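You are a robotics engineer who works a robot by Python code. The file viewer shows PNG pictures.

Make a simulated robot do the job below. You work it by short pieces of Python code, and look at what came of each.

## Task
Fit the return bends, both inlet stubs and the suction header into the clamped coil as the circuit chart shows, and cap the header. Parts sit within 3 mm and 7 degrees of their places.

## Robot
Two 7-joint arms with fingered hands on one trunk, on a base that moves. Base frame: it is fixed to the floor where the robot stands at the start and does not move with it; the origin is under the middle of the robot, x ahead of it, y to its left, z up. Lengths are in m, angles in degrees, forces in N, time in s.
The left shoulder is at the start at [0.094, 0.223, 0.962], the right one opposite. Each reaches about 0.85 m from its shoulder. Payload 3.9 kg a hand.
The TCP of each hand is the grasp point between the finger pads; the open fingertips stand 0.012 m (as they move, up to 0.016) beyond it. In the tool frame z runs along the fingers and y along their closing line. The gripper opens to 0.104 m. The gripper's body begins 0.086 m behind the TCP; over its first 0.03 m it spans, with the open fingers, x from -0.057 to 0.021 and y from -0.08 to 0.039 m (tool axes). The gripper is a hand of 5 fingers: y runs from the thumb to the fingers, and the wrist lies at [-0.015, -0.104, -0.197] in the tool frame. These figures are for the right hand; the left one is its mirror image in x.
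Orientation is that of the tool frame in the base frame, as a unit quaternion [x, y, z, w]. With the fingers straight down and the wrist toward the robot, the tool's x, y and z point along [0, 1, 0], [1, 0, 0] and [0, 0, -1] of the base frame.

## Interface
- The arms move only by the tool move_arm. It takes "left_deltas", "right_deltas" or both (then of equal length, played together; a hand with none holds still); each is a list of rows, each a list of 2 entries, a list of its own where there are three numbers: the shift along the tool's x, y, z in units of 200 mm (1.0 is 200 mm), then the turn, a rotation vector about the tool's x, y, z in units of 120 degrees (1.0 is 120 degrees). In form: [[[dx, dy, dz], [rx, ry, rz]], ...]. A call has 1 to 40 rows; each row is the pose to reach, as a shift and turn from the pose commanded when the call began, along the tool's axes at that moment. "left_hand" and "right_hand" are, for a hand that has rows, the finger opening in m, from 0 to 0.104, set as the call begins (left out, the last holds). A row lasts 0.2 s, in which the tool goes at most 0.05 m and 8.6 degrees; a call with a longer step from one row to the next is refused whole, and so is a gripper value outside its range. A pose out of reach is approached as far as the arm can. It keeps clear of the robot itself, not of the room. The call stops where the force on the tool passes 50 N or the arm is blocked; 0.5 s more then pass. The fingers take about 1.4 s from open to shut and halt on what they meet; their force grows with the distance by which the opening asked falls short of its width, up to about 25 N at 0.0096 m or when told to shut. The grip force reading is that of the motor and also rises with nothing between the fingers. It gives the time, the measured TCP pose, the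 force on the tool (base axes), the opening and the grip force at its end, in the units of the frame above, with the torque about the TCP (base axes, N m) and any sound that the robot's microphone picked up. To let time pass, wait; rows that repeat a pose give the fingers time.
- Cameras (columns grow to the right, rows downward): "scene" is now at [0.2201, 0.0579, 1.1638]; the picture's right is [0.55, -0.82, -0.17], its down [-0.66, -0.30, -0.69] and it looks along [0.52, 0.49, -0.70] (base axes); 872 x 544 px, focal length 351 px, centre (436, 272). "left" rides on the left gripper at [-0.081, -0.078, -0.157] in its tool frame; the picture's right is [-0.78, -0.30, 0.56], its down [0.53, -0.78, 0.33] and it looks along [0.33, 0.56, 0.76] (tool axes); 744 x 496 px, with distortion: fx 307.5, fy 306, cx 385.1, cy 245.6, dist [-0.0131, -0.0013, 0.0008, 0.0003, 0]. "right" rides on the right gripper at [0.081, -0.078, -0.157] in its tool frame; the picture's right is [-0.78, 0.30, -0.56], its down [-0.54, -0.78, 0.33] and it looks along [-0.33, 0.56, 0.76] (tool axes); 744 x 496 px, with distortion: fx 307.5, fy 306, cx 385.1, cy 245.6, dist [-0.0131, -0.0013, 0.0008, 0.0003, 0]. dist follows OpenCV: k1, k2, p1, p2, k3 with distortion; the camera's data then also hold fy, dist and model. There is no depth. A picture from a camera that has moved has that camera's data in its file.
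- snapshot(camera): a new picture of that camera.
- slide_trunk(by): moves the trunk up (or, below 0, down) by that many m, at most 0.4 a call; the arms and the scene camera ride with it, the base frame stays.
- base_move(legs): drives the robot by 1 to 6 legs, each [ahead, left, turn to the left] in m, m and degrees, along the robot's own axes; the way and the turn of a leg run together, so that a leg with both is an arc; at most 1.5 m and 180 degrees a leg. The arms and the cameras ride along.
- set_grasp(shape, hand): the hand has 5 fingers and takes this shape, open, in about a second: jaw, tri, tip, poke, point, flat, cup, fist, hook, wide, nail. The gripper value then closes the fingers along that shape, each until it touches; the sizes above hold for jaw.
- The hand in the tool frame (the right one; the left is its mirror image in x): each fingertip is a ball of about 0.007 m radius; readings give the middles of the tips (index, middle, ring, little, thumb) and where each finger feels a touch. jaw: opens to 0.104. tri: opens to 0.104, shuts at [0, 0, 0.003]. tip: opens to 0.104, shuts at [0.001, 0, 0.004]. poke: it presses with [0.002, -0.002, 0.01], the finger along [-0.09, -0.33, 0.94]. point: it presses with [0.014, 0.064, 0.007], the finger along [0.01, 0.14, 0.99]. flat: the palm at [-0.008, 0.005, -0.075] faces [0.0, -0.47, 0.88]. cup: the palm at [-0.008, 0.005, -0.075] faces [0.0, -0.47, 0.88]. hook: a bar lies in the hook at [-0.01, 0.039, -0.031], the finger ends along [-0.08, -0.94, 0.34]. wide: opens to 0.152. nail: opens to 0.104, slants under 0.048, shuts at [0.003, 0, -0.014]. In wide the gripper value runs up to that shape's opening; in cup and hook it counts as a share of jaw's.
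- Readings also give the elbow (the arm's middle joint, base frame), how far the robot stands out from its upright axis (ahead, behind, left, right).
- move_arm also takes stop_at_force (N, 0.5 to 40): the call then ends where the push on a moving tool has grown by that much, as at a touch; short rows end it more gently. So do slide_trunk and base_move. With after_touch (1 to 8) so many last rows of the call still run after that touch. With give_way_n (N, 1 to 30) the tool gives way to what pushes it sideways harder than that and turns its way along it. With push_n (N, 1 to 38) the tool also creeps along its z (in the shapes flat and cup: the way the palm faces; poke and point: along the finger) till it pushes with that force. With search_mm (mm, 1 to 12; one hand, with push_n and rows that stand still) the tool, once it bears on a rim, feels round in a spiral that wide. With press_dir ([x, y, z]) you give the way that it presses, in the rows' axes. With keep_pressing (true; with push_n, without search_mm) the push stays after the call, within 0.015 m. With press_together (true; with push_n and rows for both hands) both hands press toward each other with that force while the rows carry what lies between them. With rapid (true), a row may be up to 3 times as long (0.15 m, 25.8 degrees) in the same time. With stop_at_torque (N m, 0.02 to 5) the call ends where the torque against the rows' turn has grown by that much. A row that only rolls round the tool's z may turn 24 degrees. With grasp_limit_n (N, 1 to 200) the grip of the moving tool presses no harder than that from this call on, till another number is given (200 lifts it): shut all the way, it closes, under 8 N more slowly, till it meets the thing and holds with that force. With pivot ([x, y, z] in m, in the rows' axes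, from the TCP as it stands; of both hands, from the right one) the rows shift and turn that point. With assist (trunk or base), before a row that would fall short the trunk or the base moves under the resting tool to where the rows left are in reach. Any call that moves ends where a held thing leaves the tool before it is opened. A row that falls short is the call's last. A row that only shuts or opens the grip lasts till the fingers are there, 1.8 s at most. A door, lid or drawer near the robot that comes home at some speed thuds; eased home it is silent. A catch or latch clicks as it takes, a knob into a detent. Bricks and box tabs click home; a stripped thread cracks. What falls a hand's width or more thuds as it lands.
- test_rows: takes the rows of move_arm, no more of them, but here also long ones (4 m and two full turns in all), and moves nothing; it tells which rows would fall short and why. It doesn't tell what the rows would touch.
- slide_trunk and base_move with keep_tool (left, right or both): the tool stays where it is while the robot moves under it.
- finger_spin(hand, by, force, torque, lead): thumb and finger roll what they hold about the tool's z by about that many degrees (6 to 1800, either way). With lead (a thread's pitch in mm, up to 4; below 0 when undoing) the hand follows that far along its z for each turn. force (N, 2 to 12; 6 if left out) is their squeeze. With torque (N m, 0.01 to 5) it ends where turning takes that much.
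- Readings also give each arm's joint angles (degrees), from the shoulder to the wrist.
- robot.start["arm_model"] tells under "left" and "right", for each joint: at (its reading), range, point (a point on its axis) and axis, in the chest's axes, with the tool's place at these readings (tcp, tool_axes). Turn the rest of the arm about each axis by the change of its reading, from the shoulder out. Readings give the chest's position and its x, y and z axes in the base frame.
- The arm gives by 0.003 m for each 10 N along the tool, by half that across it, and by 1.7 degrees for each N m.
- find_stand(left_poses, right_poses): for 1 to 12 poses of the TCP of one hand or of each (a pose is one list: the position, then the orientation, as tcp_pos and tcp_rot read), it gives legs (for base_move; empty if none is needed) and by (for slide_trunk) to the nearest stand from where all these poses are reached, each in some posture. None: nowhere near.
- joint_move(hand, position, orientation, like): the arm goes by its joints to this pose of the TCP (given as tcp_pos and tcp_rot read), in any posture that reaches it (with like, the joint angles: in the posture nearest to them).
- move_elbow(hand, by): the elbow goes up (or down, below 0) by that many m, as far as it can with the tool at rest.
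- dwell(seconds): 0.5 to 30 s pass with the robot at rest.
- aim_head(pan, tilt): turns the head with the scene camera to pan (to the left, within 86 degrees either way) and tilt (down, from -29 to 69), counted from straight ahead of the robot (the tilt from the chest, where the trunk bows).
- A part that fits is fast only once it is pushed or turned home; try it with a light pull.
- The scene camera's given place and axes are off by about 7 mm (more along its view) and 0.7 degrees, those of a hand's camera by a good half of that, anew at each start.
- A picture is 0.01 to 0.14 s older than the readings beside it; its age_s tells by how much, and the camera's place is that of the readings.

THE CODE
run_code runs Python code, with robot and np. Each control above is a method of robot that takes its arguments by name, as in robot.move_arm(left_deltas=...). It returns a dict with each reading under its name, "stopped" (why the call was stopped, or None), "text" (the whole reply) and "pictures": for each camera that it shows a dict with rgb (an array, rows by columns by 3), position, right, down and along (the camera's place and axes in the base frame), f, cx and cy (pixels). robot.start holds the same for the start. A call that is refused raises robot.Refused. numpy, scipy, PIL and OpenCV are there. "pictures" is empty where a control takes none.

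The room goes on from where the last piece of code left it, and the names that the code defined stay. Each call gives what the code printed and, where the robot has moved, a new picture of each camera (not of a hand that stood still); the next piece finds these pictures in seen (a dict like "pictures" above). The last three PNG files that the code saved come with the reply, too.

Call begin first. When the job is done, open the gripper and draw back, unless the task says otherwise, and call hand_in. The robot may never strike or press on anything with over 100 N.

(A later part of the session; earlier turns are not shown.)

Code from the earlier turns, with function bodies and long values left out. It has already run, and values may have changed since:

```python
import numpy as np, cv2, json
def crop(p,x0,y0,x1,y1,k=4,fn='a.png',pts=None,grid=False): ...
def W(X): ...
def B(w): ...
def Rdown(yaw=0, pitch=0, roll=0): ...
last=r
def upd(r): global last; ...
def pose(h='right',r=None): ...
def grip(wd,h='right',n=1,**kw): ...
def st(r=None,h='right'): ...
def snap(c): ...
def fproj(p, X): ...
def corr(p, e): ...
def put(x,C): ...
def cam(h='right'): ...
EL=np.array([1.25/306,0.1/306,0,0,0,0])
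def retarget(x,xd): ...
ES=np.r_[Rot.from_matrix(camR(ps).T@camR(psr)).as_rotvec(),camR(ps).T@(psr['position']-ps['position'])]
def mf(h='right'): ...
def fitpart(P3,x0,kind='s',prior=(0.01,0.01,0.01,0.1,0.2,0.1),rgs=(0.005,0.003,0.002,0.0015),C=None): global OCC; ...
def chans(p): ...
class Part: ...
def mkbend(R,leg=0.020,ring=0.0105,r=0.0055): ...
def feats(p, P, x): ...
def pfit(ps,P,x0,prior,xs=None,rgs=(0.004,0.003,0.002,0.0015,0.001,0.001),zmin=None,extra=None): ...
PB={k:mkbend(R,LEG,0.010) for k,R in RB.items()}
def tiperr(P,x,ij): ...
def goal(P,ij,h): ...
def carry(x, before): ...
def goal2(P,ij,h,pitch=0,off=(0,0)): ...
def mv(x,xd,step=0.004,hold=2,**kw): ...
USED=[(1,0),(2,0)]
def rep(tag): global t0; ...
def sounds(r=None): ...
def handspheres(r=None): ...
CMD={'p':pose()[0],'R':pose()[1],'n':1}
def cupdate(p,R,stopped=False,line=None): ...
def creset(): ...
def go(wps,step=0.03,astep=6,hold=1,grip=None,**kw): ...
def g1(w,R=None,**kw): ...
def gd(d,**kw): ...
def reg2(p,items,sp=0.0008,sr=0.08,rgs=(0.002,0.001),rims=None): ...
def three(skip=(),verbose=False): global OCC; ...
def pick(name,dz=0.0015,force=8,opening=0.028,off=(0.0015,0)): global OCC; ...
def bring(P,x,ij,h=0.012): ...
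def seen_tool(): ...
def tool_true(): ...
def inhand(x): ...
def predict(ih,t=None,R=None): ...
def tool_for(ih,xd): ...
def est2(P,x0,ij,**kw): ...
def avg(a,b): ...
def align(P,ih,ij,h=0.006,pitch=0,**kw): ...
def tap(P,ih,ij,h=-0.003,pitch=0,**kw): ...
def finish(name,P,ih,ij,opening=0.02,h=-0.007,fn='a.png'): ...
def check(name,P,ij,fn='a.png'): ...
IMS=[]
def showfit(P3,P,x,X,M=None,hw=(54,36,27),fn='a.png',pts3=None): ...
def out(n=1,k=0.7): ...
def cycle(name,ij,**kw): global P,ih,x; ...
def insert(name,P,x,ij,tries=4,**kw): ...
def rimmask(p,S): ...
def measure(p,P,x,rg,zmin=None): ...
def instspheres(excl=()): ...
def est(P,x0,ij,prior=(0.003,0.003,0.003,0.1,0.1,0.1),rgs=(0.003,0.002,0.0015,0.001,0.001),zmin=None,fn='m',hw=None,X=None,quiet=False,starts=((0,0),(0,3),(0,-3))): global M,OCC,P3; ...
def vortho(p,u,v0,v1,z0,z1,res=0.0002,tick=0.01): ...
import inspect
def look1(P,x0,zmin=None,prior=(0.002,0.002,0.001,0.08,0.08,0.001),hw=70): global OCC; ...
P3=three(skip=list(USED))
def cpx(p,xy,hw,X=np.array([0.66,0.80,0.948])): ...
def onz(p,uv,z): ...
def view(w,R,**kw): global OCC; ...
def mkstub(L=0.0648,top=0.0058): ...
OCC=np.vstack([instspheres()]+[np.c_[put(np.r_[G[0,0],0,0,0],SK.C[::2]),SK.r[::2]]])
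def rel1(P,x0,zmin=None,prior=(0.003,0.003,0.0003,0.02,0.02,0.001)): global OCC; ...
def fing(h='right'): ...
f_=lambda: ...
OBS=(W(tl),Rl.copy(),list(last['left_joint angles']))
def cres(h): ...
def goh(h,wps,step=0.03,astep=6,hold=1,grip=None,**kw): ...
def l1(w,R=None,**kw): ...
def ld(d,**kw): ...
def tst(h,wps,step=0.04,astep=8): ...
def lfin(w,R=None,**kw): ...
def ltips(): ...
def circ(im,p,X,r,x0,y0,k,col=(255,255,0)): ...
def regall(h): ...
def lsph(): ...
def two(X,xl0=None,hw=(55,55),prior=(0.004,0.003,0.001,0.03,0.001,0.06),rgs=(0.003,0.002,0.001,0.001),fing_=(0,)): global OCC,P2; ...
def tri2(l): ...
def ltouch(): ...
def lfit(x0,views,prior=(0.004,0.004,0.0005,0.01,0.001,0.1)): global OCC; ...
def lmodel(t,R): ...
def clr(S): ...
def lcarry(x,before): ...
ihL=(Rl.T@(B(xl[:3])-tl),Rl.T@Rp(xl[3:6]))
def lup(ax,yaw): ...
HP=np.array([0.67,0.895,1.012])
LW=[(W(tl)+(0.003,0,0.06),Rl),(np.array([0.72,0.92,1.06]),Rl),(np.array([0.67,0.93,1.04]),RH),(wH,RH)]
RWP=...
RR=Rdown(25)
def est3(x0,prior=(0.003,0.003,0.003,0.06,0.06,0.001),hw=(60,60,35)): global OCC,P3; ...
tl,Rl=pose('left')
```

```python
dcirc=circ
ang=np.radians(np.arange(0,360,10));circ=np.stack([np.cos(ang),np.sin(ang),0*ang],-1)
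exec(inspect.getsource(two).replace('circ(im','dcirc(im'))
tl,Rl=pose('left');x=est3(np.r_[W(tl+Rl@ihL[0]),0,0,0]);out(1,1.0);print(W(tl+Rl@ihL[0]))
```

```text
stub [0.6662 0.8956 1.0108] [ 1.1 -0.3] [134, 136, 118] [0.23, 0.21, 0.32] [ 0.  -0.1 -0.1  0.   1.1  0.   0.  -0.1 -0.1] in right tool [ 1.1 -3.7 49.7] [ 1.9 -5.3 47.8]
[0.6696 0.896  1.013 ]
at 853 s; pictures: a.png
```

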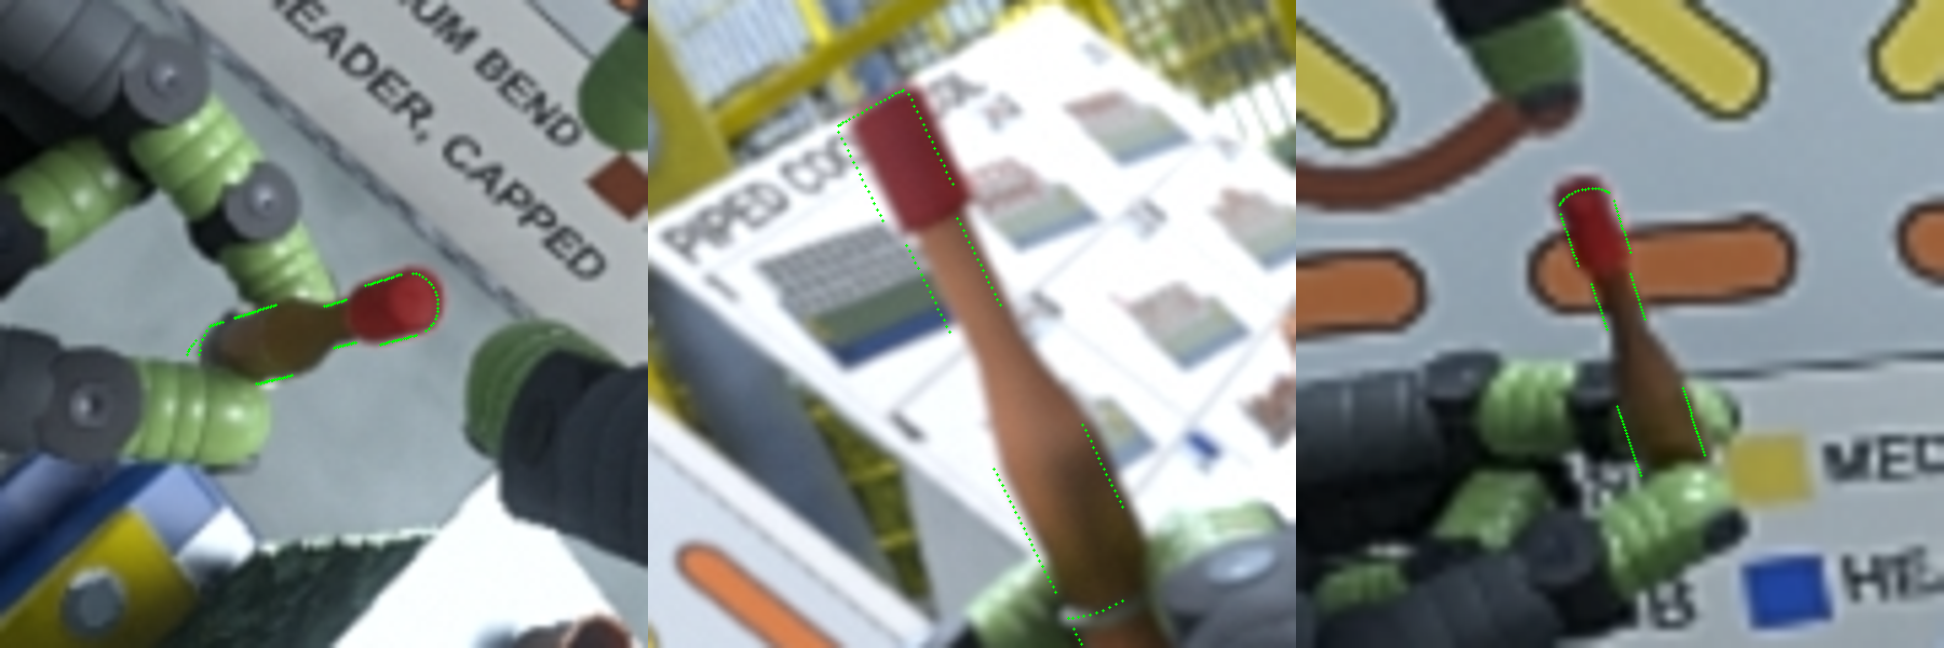

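```python
HPe=np.array([0.668,0.8958,1.0125]);RG_=np.array([0.0002,-0.002,0.0035])
g1(W(B(HPe)-RR@RG_)+(0,0,0.015),RR,step=0.012,hold=1,stop_at_force=2.5)
g1(W(B(HPe)-RR@RG_),RR,step=0.004,hold=2,stop_at_force=2);st();fing()
def hand2(x0,prior=(0.003,0.003,0.003,0.04,0.04,0.001)):
    global OCC
    pr=cam();pr['cam']='right';pl=corr(cam('left'),EL);pl['cam']='left';ps=corr(dict(snap('scene')),ES);ps['cam']='scene'
    OCC=np.vstack([lsph(),handspheres()]);t,R=pose();f=t+np.array(last['right_fingertips'])@R.T;ims=[]
    x,info,_=pfit([pr],PB['t'],x0,(0.003,0.003,0.0002,0.04,0.04,0.001),rgs=(0.004,0.002,0.001));print('right-only (z fixed): in tool',(R.T@(B(x[:3])-t)*1000).round(1),np.degrees(x[3:5]).round(1),info['n'])
    for p,h_ in zip((pr,pl,ps),(40,45,25)):
        c=fproj(p,B(x0[:3])[None])[0];x0_,y0_=int(round(c[0]-h_)),int(round(c[1]-h_));k=10
        im=crop(p,x0_,y0_,x0_+2*h_,y0_+2*h_,k=k,fn=None)
        for i in(0,4): dcirc(im,p,f[i],0.007 if i<4 else 0.008,x0_,y0_,k)
        for q in fproj(p,put(x,feats(p,PB['t'],x)[0])): cv2.circle(im,(int(round((q[0]-x0_+.5)*k-.5)),int(round((q[1]-y0_+.5)*k-.5))),1,(0,255,0),-1)
        ims.append(cv2.resize(im,(660,660),interpolation=cv2.INTER_AREA))
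    IMS.append(np.hstack(ims));del IMS[:-6];return x
x=hand2(np.r_[HPe,0,0,0]);out(1,1.0)
```

```text
t 855.8 W [0.6702 0.8967 1.0149] pitch/roll/yaw [ 0.3  0.  25. ] F [-0.  -0.3  0.4] T [0.02, -0.01, 0.01] w 0.0224 gf 0.1 q [108 -16 -93  61  74 -69  59]
  tips [[-0.8, 18.9, 3.8], [0.1, -20.3, 3.5]] touch None w 0.0224 gf 0.1
right-only (z fixed): in tool [ 1.3 -4.5  2.4] [ 0.5 -1.1] [141]
at 856 s; pictures: scene, right, a.png
```

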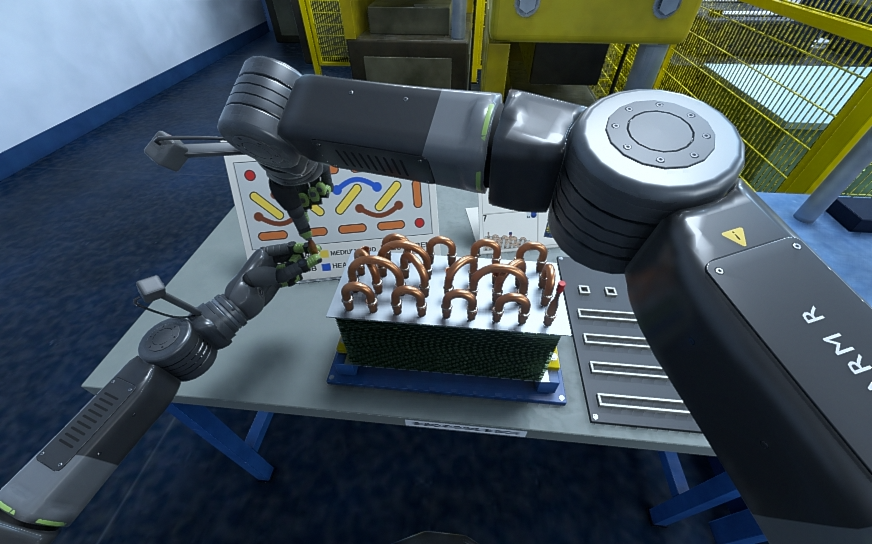

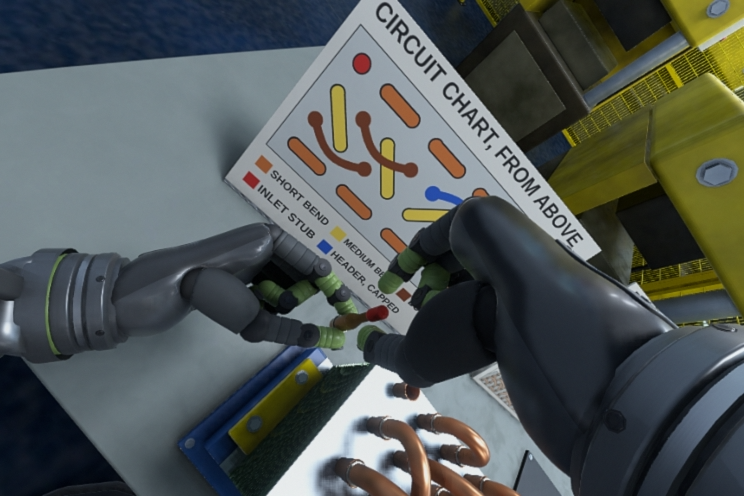

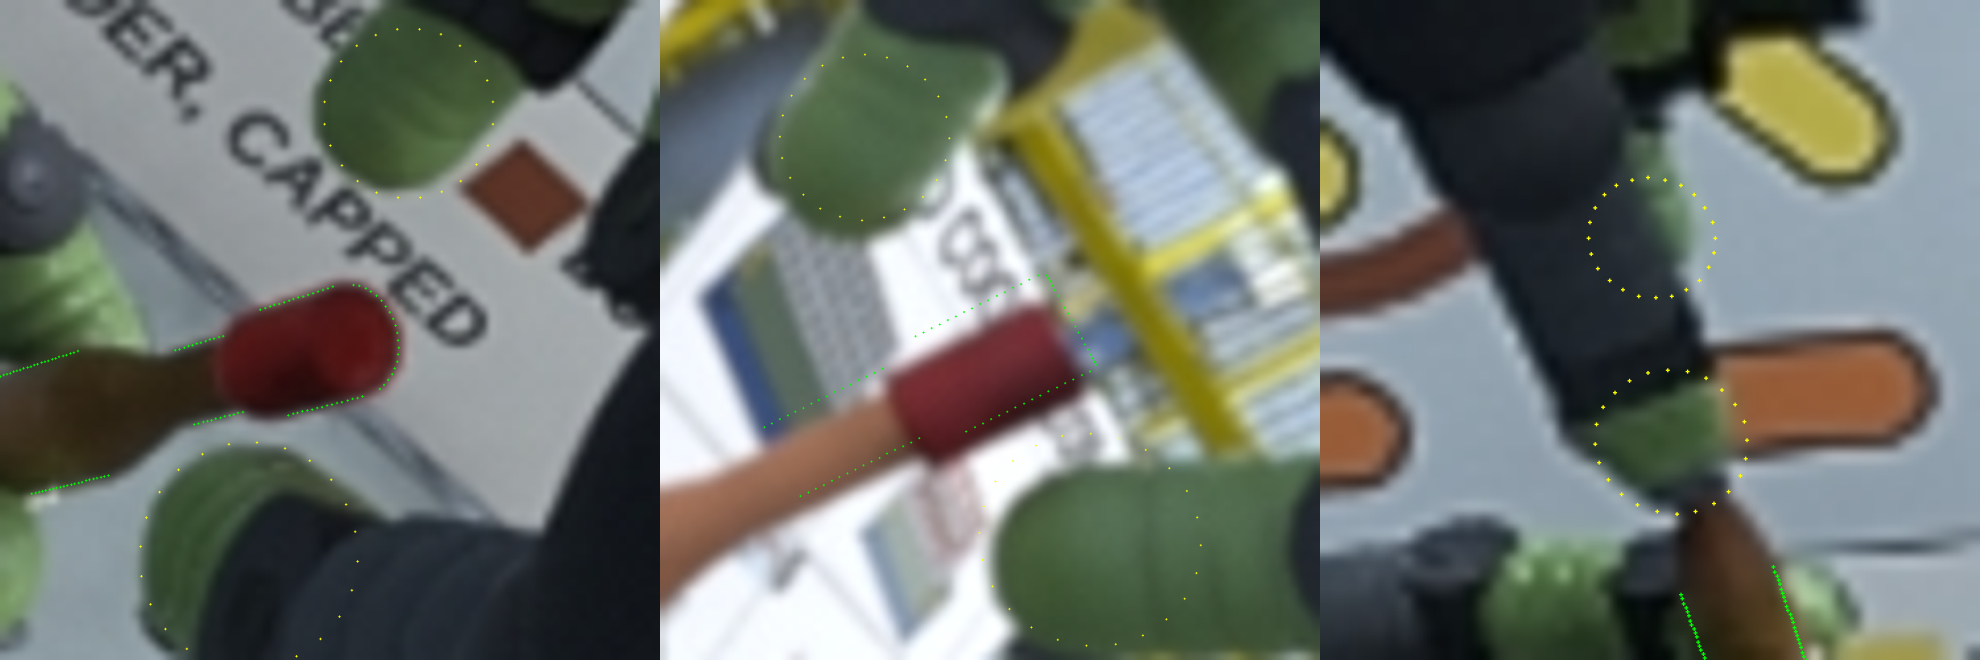

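```python
tgt=np.array([0.0003,-0.0018,0.0036])
for k in range(5):
    t,R=pose();e=R.T@(B(x[:3])-t)-tgt
    if abs(e[0])<0.0007 and abs(e[1])<0.0012 and abs(e[2])<0.0011: break
    g1(W(B(x[:3])-RR@tgt),RR,step=0.002,hold=2,stop_at_force=2);x=hand2(np.r_[x[:2],HPe[2],x[3:]])
else: print('NOT CENTRED')
if k<4:
    grip(0.0,n=2,grasp_limit_n=5);fing();fing('left');print(mf(),mf('left'));x=hand2(np.r_[x[:2],HPe[2],x[3:]])
out(2,1.0)
```

```text
right-only (z fixed): in tool [-1.6 -2.   3.2] [ 0.4 -1.3] [136]
right-only (z fixed): in tool [-1.5 -2.2  3.1] [ 0.4 -1.3] [136]
right-only (z fixed): in tool [ 2.6 -2.4  3.8] [ 0.3 -1.4] [139]
right-only (z fixed): in tool [-0.5 -0.2  3.9] [ 0.4 -1.2] [140]
right-only (z fixed): in tool [ 0.1 -2.6  4.3] [ 0.5 -1.2] [137]
NOT CENTRED
at 860 s; pictures: scene, right, a.png
```

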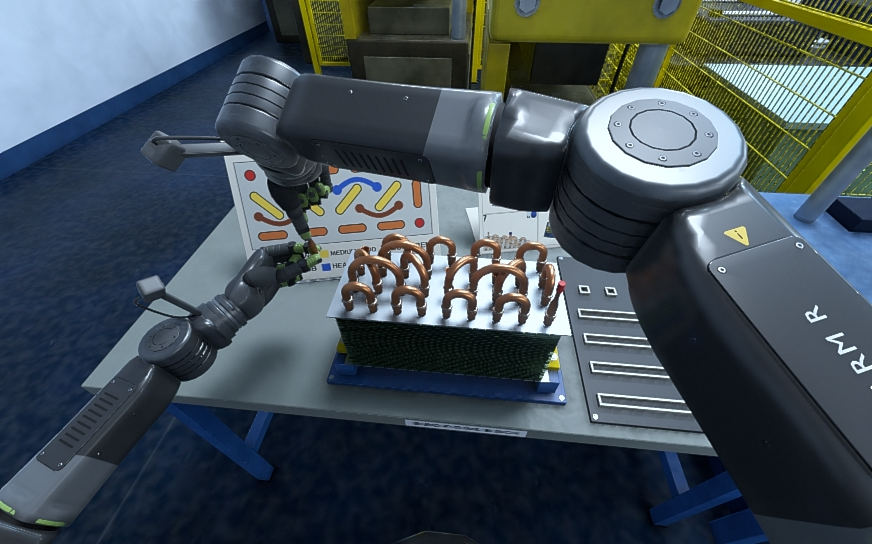

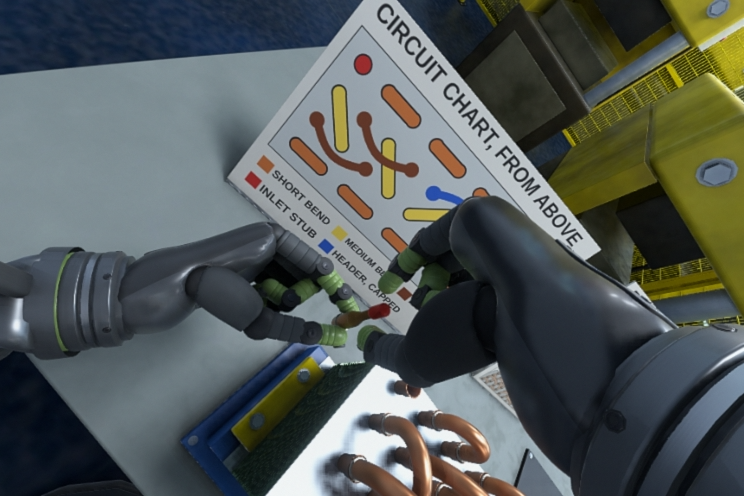

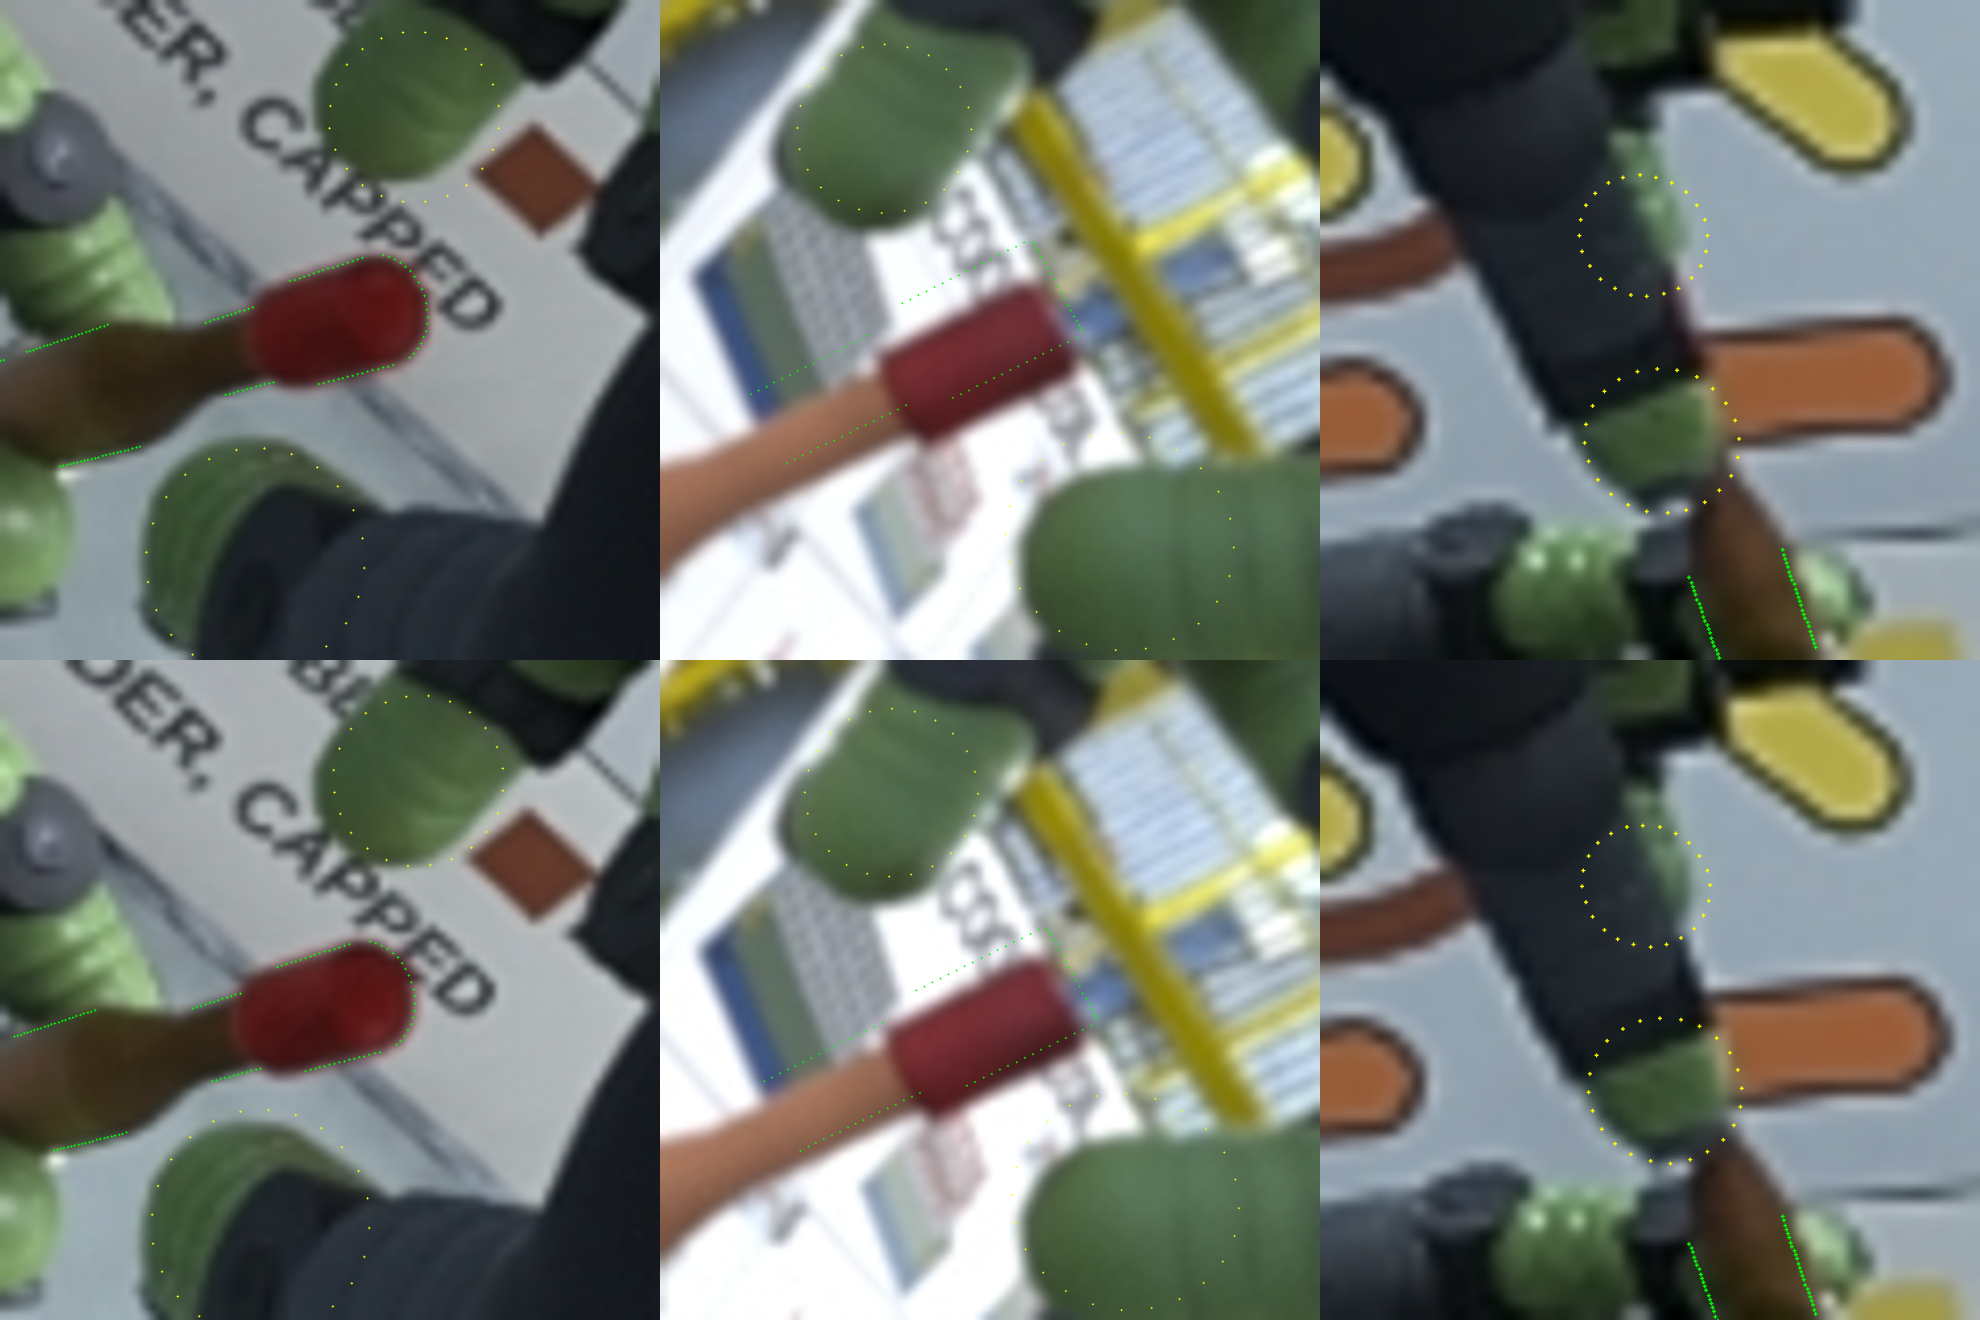

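```python
grip(0.0,n=2,grasp_limit_n=5);upd(robot.dwell(seconds=1.5));fing();fing('left');print(mf(),mf('left'));x=hand2(np.r_[x[:2],HPe[2],x[3:]]);out(1,1.0)
```

```text
tips [[1.5, 7.4, 4.5], [0.1, -11.9, 2.8]] touch [[0.0006, 0.0023, 0.0046], None, None, None, [-0.0006, -0.0056, 0.0032]] w 0.0009 gf 5.5
  tips [[-0.9, 11.2, 4.5], [0.1, -9.9, 2.8]] touch [[-0.0011, 0.007, 0.0031], None, None, None, [-0.0008, -0.005, 0.002]] w 0.0076 gf 6.9
[0.1 0.3 0.1] [-0.3 -0.1 -0.3]
right-only (z fixed): in tool [-0.4 -3.7  4.3] [ 1.6 -2. ] [104]
at 863 s; pictures: scene, right, a.png
```

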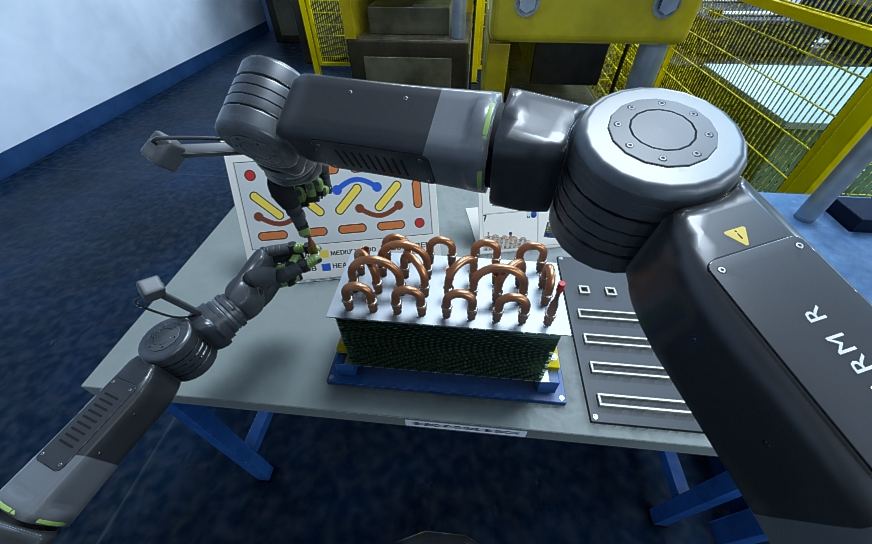

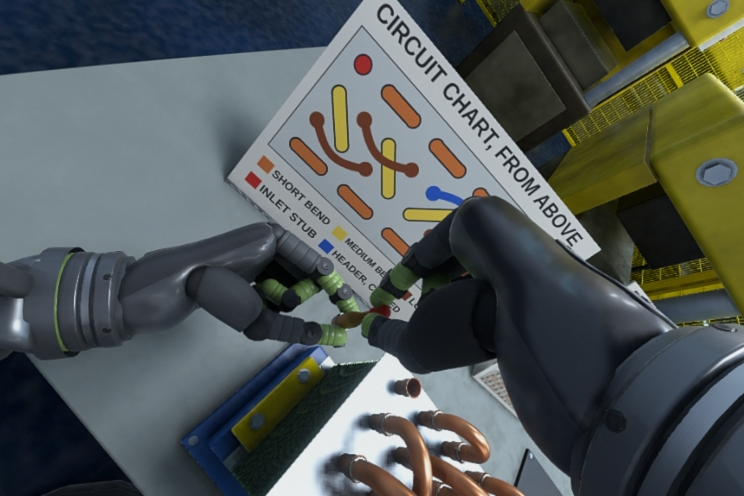

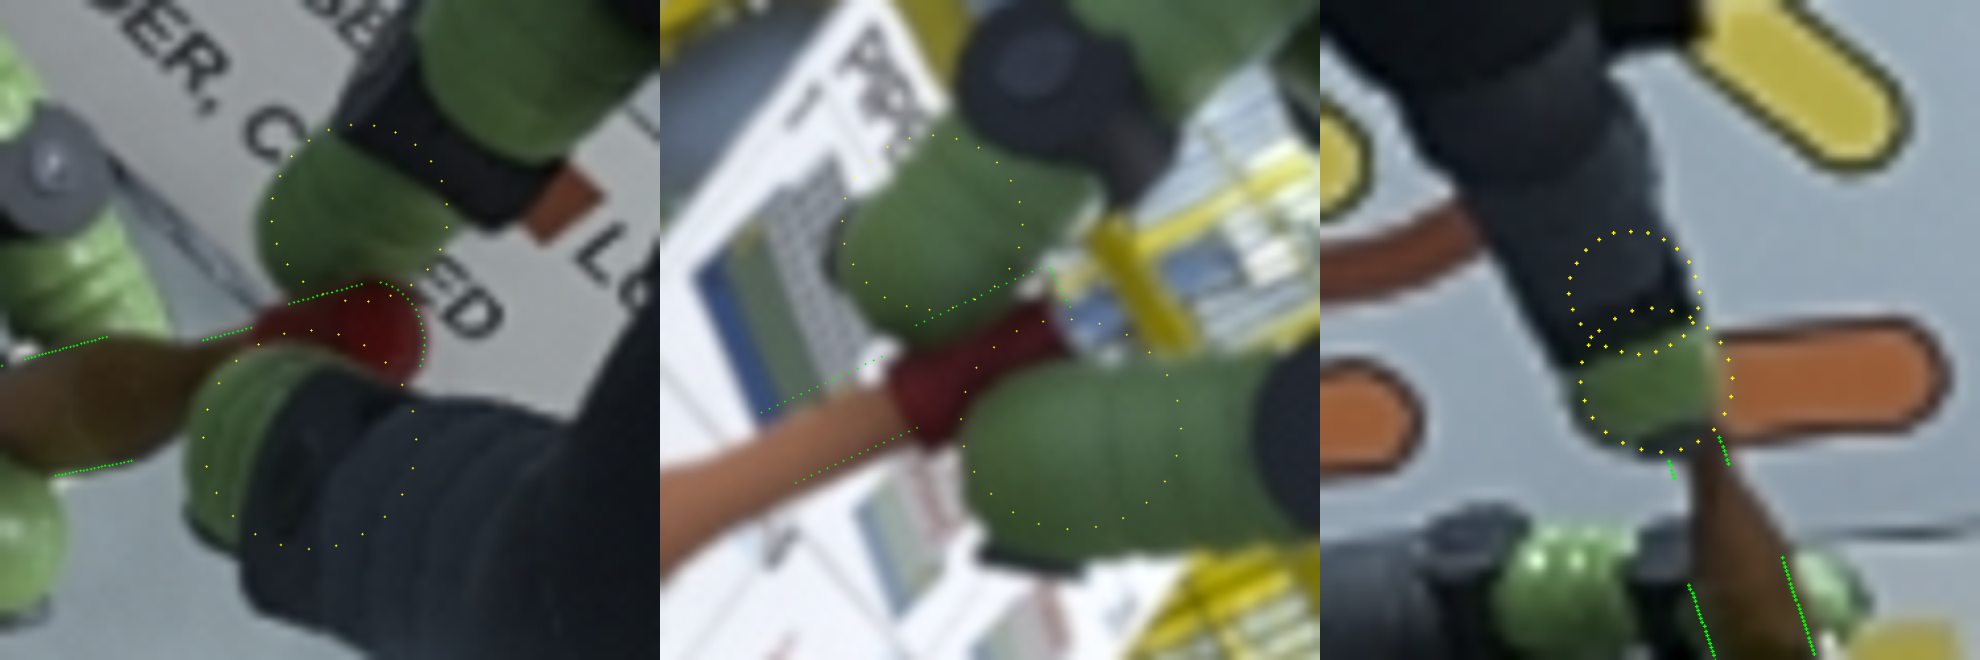

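```python
grip(0.016,h='left',n=3);fing();fing('left')
tc=last.get('right_touch')
if tc and tc[0] and tc[4]:
    grip(0.035,h='left',n=3);cres('left');tl,Rl=pose('left')
    l1(W(tl-Rl[:,2]*0.05),step=0.01,hold=2,stop_at_force=3);fing();fing('left')
x=hand2(np.r_[x[:2],HPe[2],x[3:]]);out(1,1.0)
```

```text
tips [[1.5, 7.4, 4.5], [0.1, -11.9, 2.8]] touch [[-0.0002, 0.0022, 0.0046], None, None, None, [-0.0005, -0.0058, 0.0026]] w 0.0008 gf 4.9
  tips [[-1.1, 14.9, 3.5], [0.0, -15.6, 2.6]] touch None w 0.0143 gf 0.0
  tips [[1.5, 7.4, 4.5], [0.1, -11.9, 2.8]] touch [[-0.0001, 0.0018, 0.0046], None, None, None, [-0.0009, -0.0062, 0.0025]] w 0.0008 gf 4.8
  tips [[-0.5, 24.5, 3.7], [-0.3, -24.5, 2.7]] touch None w 0.0329 gf 0.0
right-only (z fixed): in tool [-0.4 -3.8  4.3] [-0.3 -0.9] [138]
at 869 s; pictures: scene, left, a.png
```

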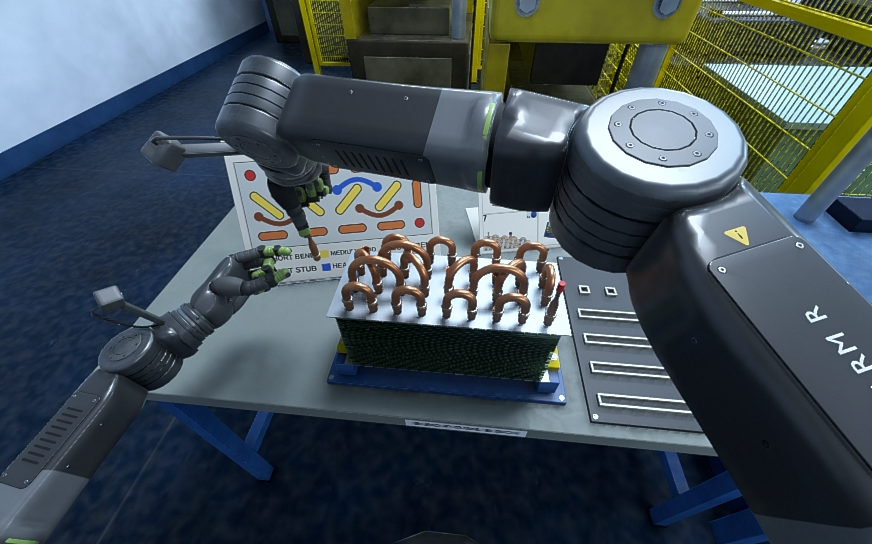

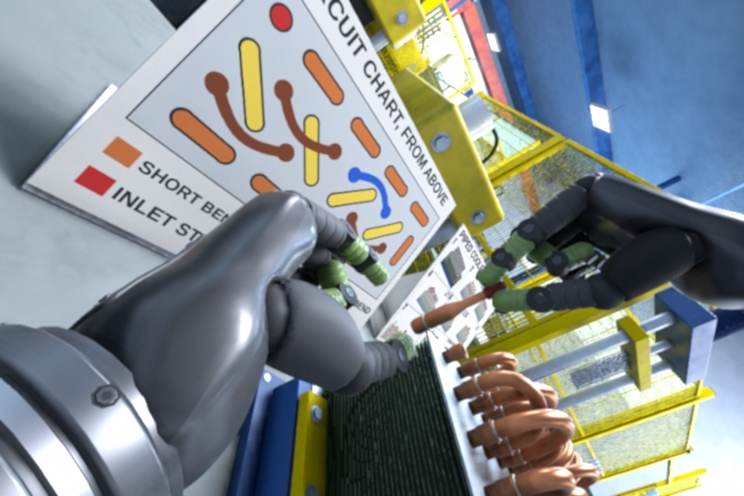

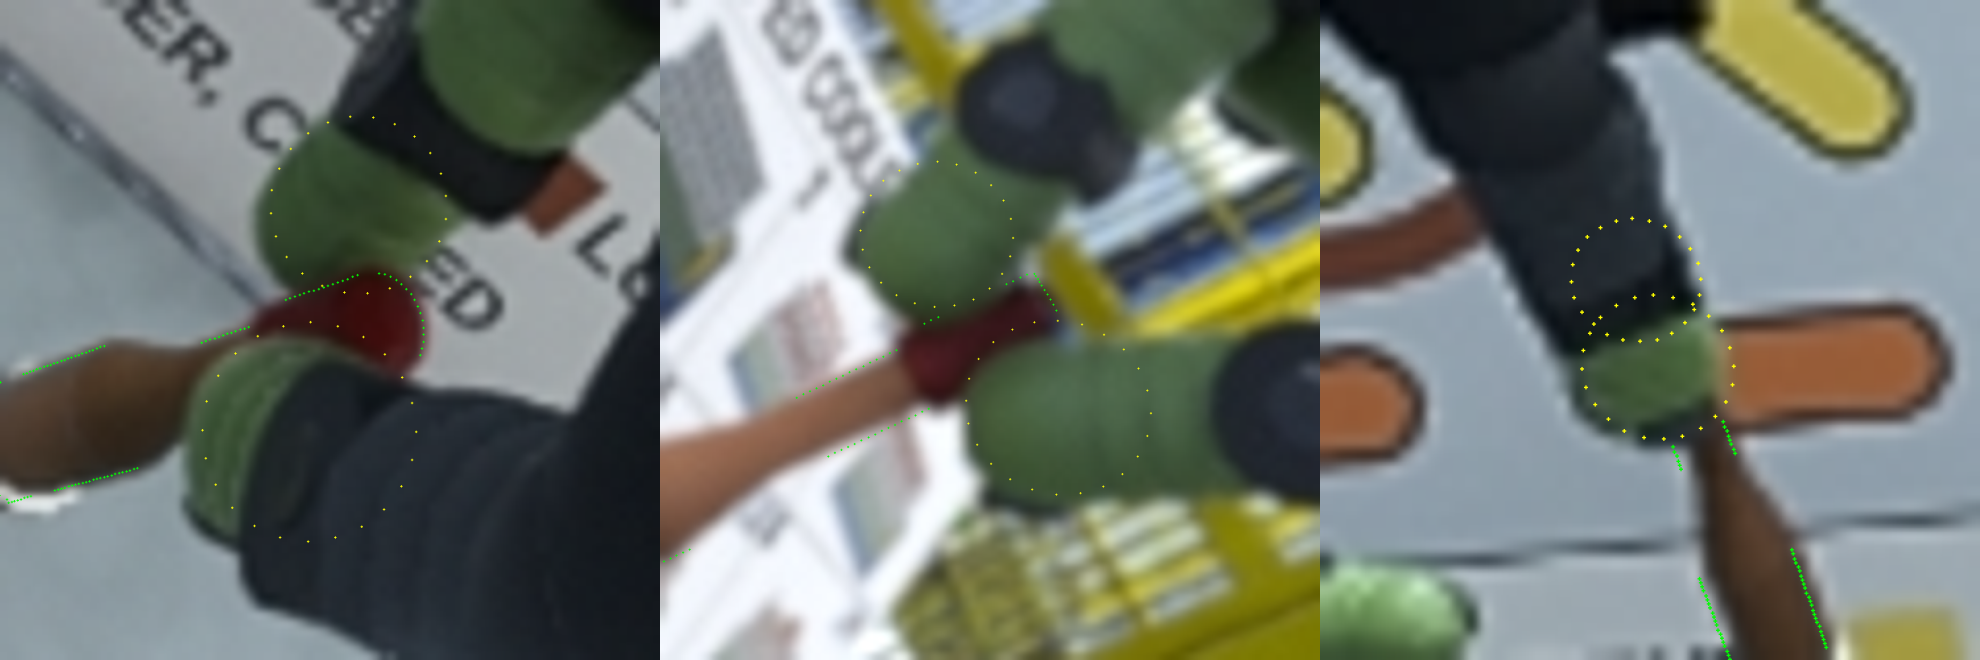

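```python
P=PB['t'];ij=[(0,0)];b=pose();xs0=x.copy();xs0[5]=np.radians(25)
xd=goal2(P,ij,0.025);w,R=retarget(xs0,xd)
go([(W(CMD['p'])+(0,0,0.045),CMD['R']),(w+(0,0,0.004),R),(w,R)],step=0.012,astep=4,hold=1);st();fing()
l1((0.60,0.98,0.98),step=0.02,hold=0);upd(robot.set_grasp(shape='fist',hand='left'));cres('left')
goh('left',[(OBS[0]+(0,0.04,0),OBS[1]),(OBS[0],OBS[1])],step=0.02,astep=6,hold=3);st(h='left');fing()
HWZ=((80,55,45),0.028);ST=((0,0),(2,2),(-2,-2))
x=est2(P,carry(xs0,b),ij,prior=(0.003,0.003,0.003,0.08,0.08,0.001),starts=ST);out(1,1.0)
```

```text
t 872.1 W [0.6839 0.8176 1.0559] pitch/roll/yaw [-1.1  0.2  0.1] F [0.  0.2 0.7] T [0.02, 0.0, 0.0] w 0.002 gf 4.8 q [114 -10 -93  68  76 -84  79]
  tips [[1.7, 7.3, 4.0], [0.1, -11.9, 2.8]] touch [[-0.0009, 0.0025, 0.0055], None, None, None, [-0.0003, -0.006, 0.0028]] w 0.002 gf 4.8
t 878.6 W [0.5547 0.9237 0.9996] pitch/roll/yaw [-81.9 -39.7  71.4] F [-0.2  0.4  1.1] T [0.02, -0.03, 0.0] w 0.0 gf 0.0 q [-32  97  26 107 150 -56  49]
  tips [[1.7, 7.3, 4.0], [0.1, -11.9, 2.8]] touch [[-0.0007, 0.0026, 0.0049], None, None, None, [-0.0005, -0.0053, 0.0025]] w 0.002 gf 5.0
ang [-0.5 -0.4  0.1] tips [[1.3, -1.5, 25.9]] inhand [-1.5 -2.6  3.6] F [-0.3  0.  -0.1] w 0.002 [110, 140, 109] spread 3.8
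at 879 s; pictures: scene, right, left, a.png
```

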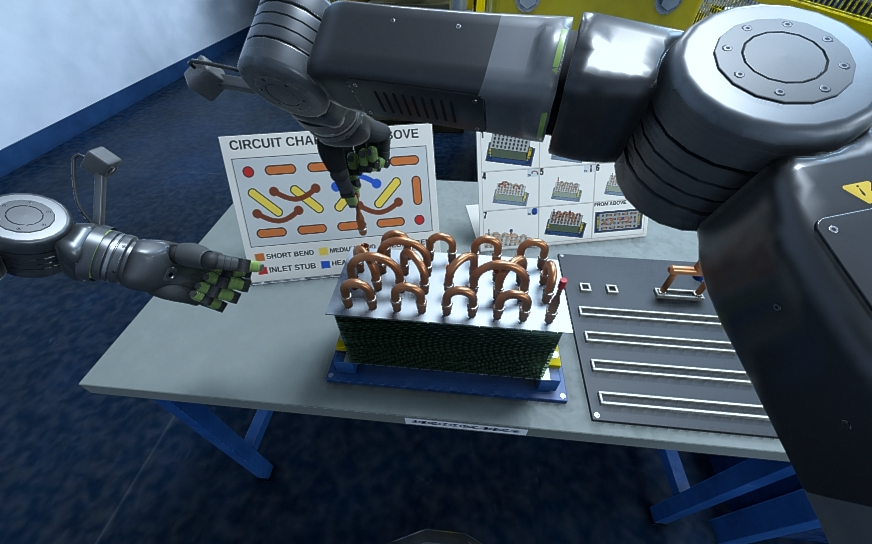

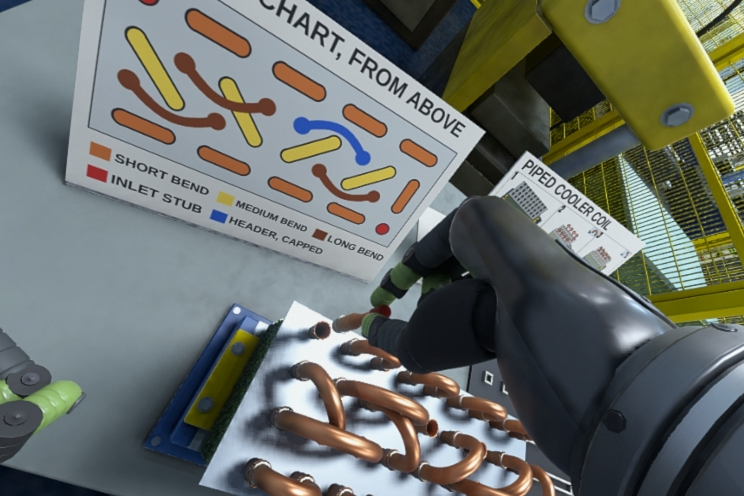

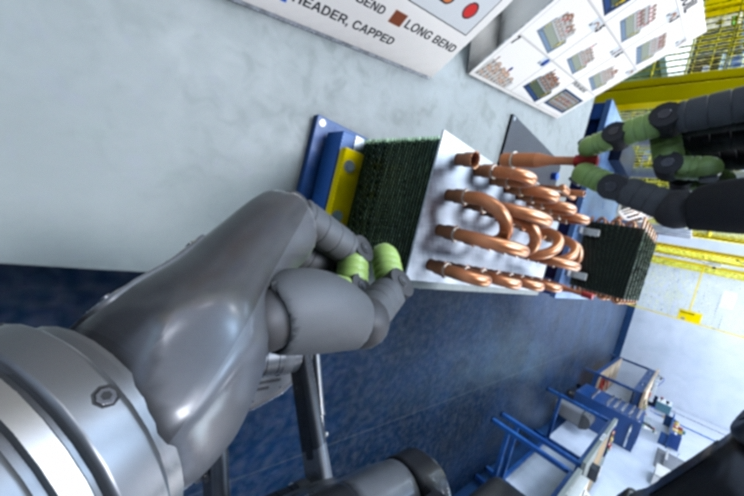

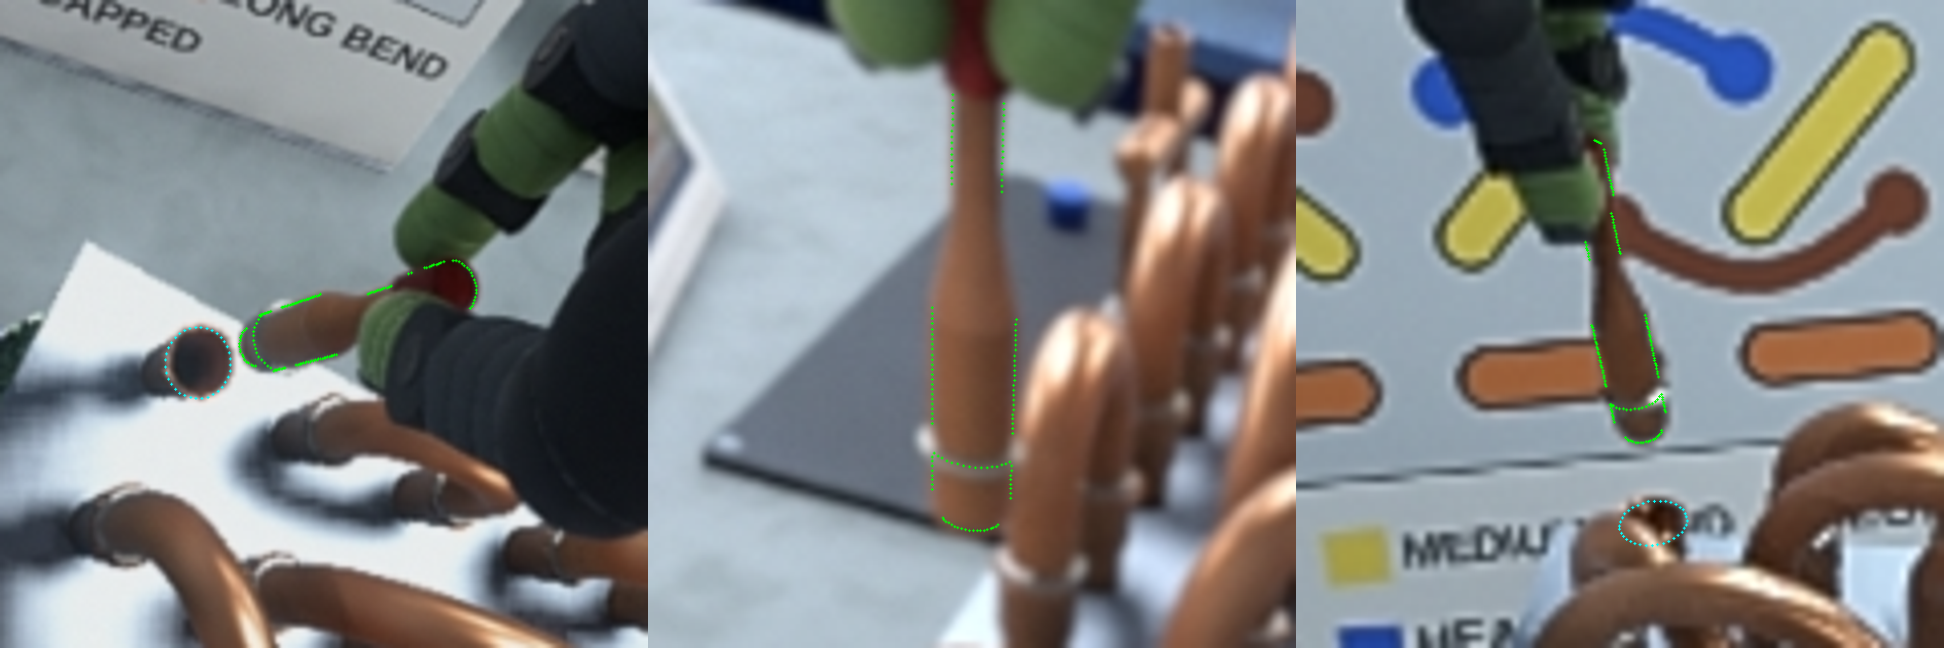

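```python
print(W(np.array(last['left_elbow'])))
ih=inhand(x);HWZ=((70,55,45),0.018);PR=(0.002,0.002,0.002,0.06,0.06,0.001);ST=((0,0),(1.5,1.5),(-1.5,-1.5))
x,ih,d=align(P,ih,ij,h=0.012,prior=PR,starts=ST);print(d)
x,ih,d=align(P,ih,ij,h=0.005,prior=PR,starts=ST);print(d)
if d<0.0018:
    x,te,push=tap(P,ih,ij,h=-0.004,prior=PR,starts=ST);fing()
    if te[0,2]<-2 and not last['stopped'] and abs(te[0,:2]).max()<2:
        x,te,push=tap(P,ih,ij,h=-0.008,prior=PR,starts=ST);fing();st()
out(2,1.0)
```

```text
[0.237  1.2013 1.1557]
ang [-0.1  0.2  0.1] tips [[-0.9, -0.1, 12.8]] inhand [-2.5 -3.2  4.4] F [-0.2  0.3 -0.2] w 0.002 [110, 126, 114] spread 0.0
0.0002672318652994017
ang [-0.   0.3  0.1] tips [[-1.2, -0.6, 4.9]] inhand [-1.5 -2.9  3.6] F [ 0.4 -0.2 -0.1] w 0.002 [121, 110, 124] spread 0.0
0.00013892660153965884
ang [0.9 0.  0.3] tips [[0.1, 0.0, -3.6]] inhand [-1.5 -2.6  5.1] F [-0.3  0.   1. ] w 0.0021 [99, 116, 104] spread 0.0
   pushed in hand [[0.2, 0.8, 0.5]]
  tips [[0.5, 7.8, 4.7], [0.9, -11.0, 2.1]] touch [[-0.0012, 0.003, 0.0052], None, None, None, [-0.0019, -0.0065, 0.0036]] w 0.0021 gf 5.3
  STOPPED: stopped in row 4 (right hand): the held thing left the tool; the commanded pose is now the measured one
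ang [1.6 0.4 0.3] tips [[0.4, -0.9, -8.0]] inhand [-3.8 -0.3  4. ] F [ 0.8 -0.3 -0.3] w 0.0 [48, 90, 79] spread 0.0
   pushed in hand [[0.6, -0.5, -0.2]]
  tips [[2.0, 2.1, 3.8], [0.3, -9.4, 3.3]] touch None w 0.0 gf 4.3
t 884.0 W [0.6829 0.8174 1.0223] pitch/roll/yaw [-0.9  0.6  0.1] F [ 0.8 -0.3 -0.3] T [-0.02, 0.01, 0.02] w 0.0 gf 4.3 q [111  -9 -94  71  72 -83  82]
at 884 s; pictures: scene, right, a.png
```

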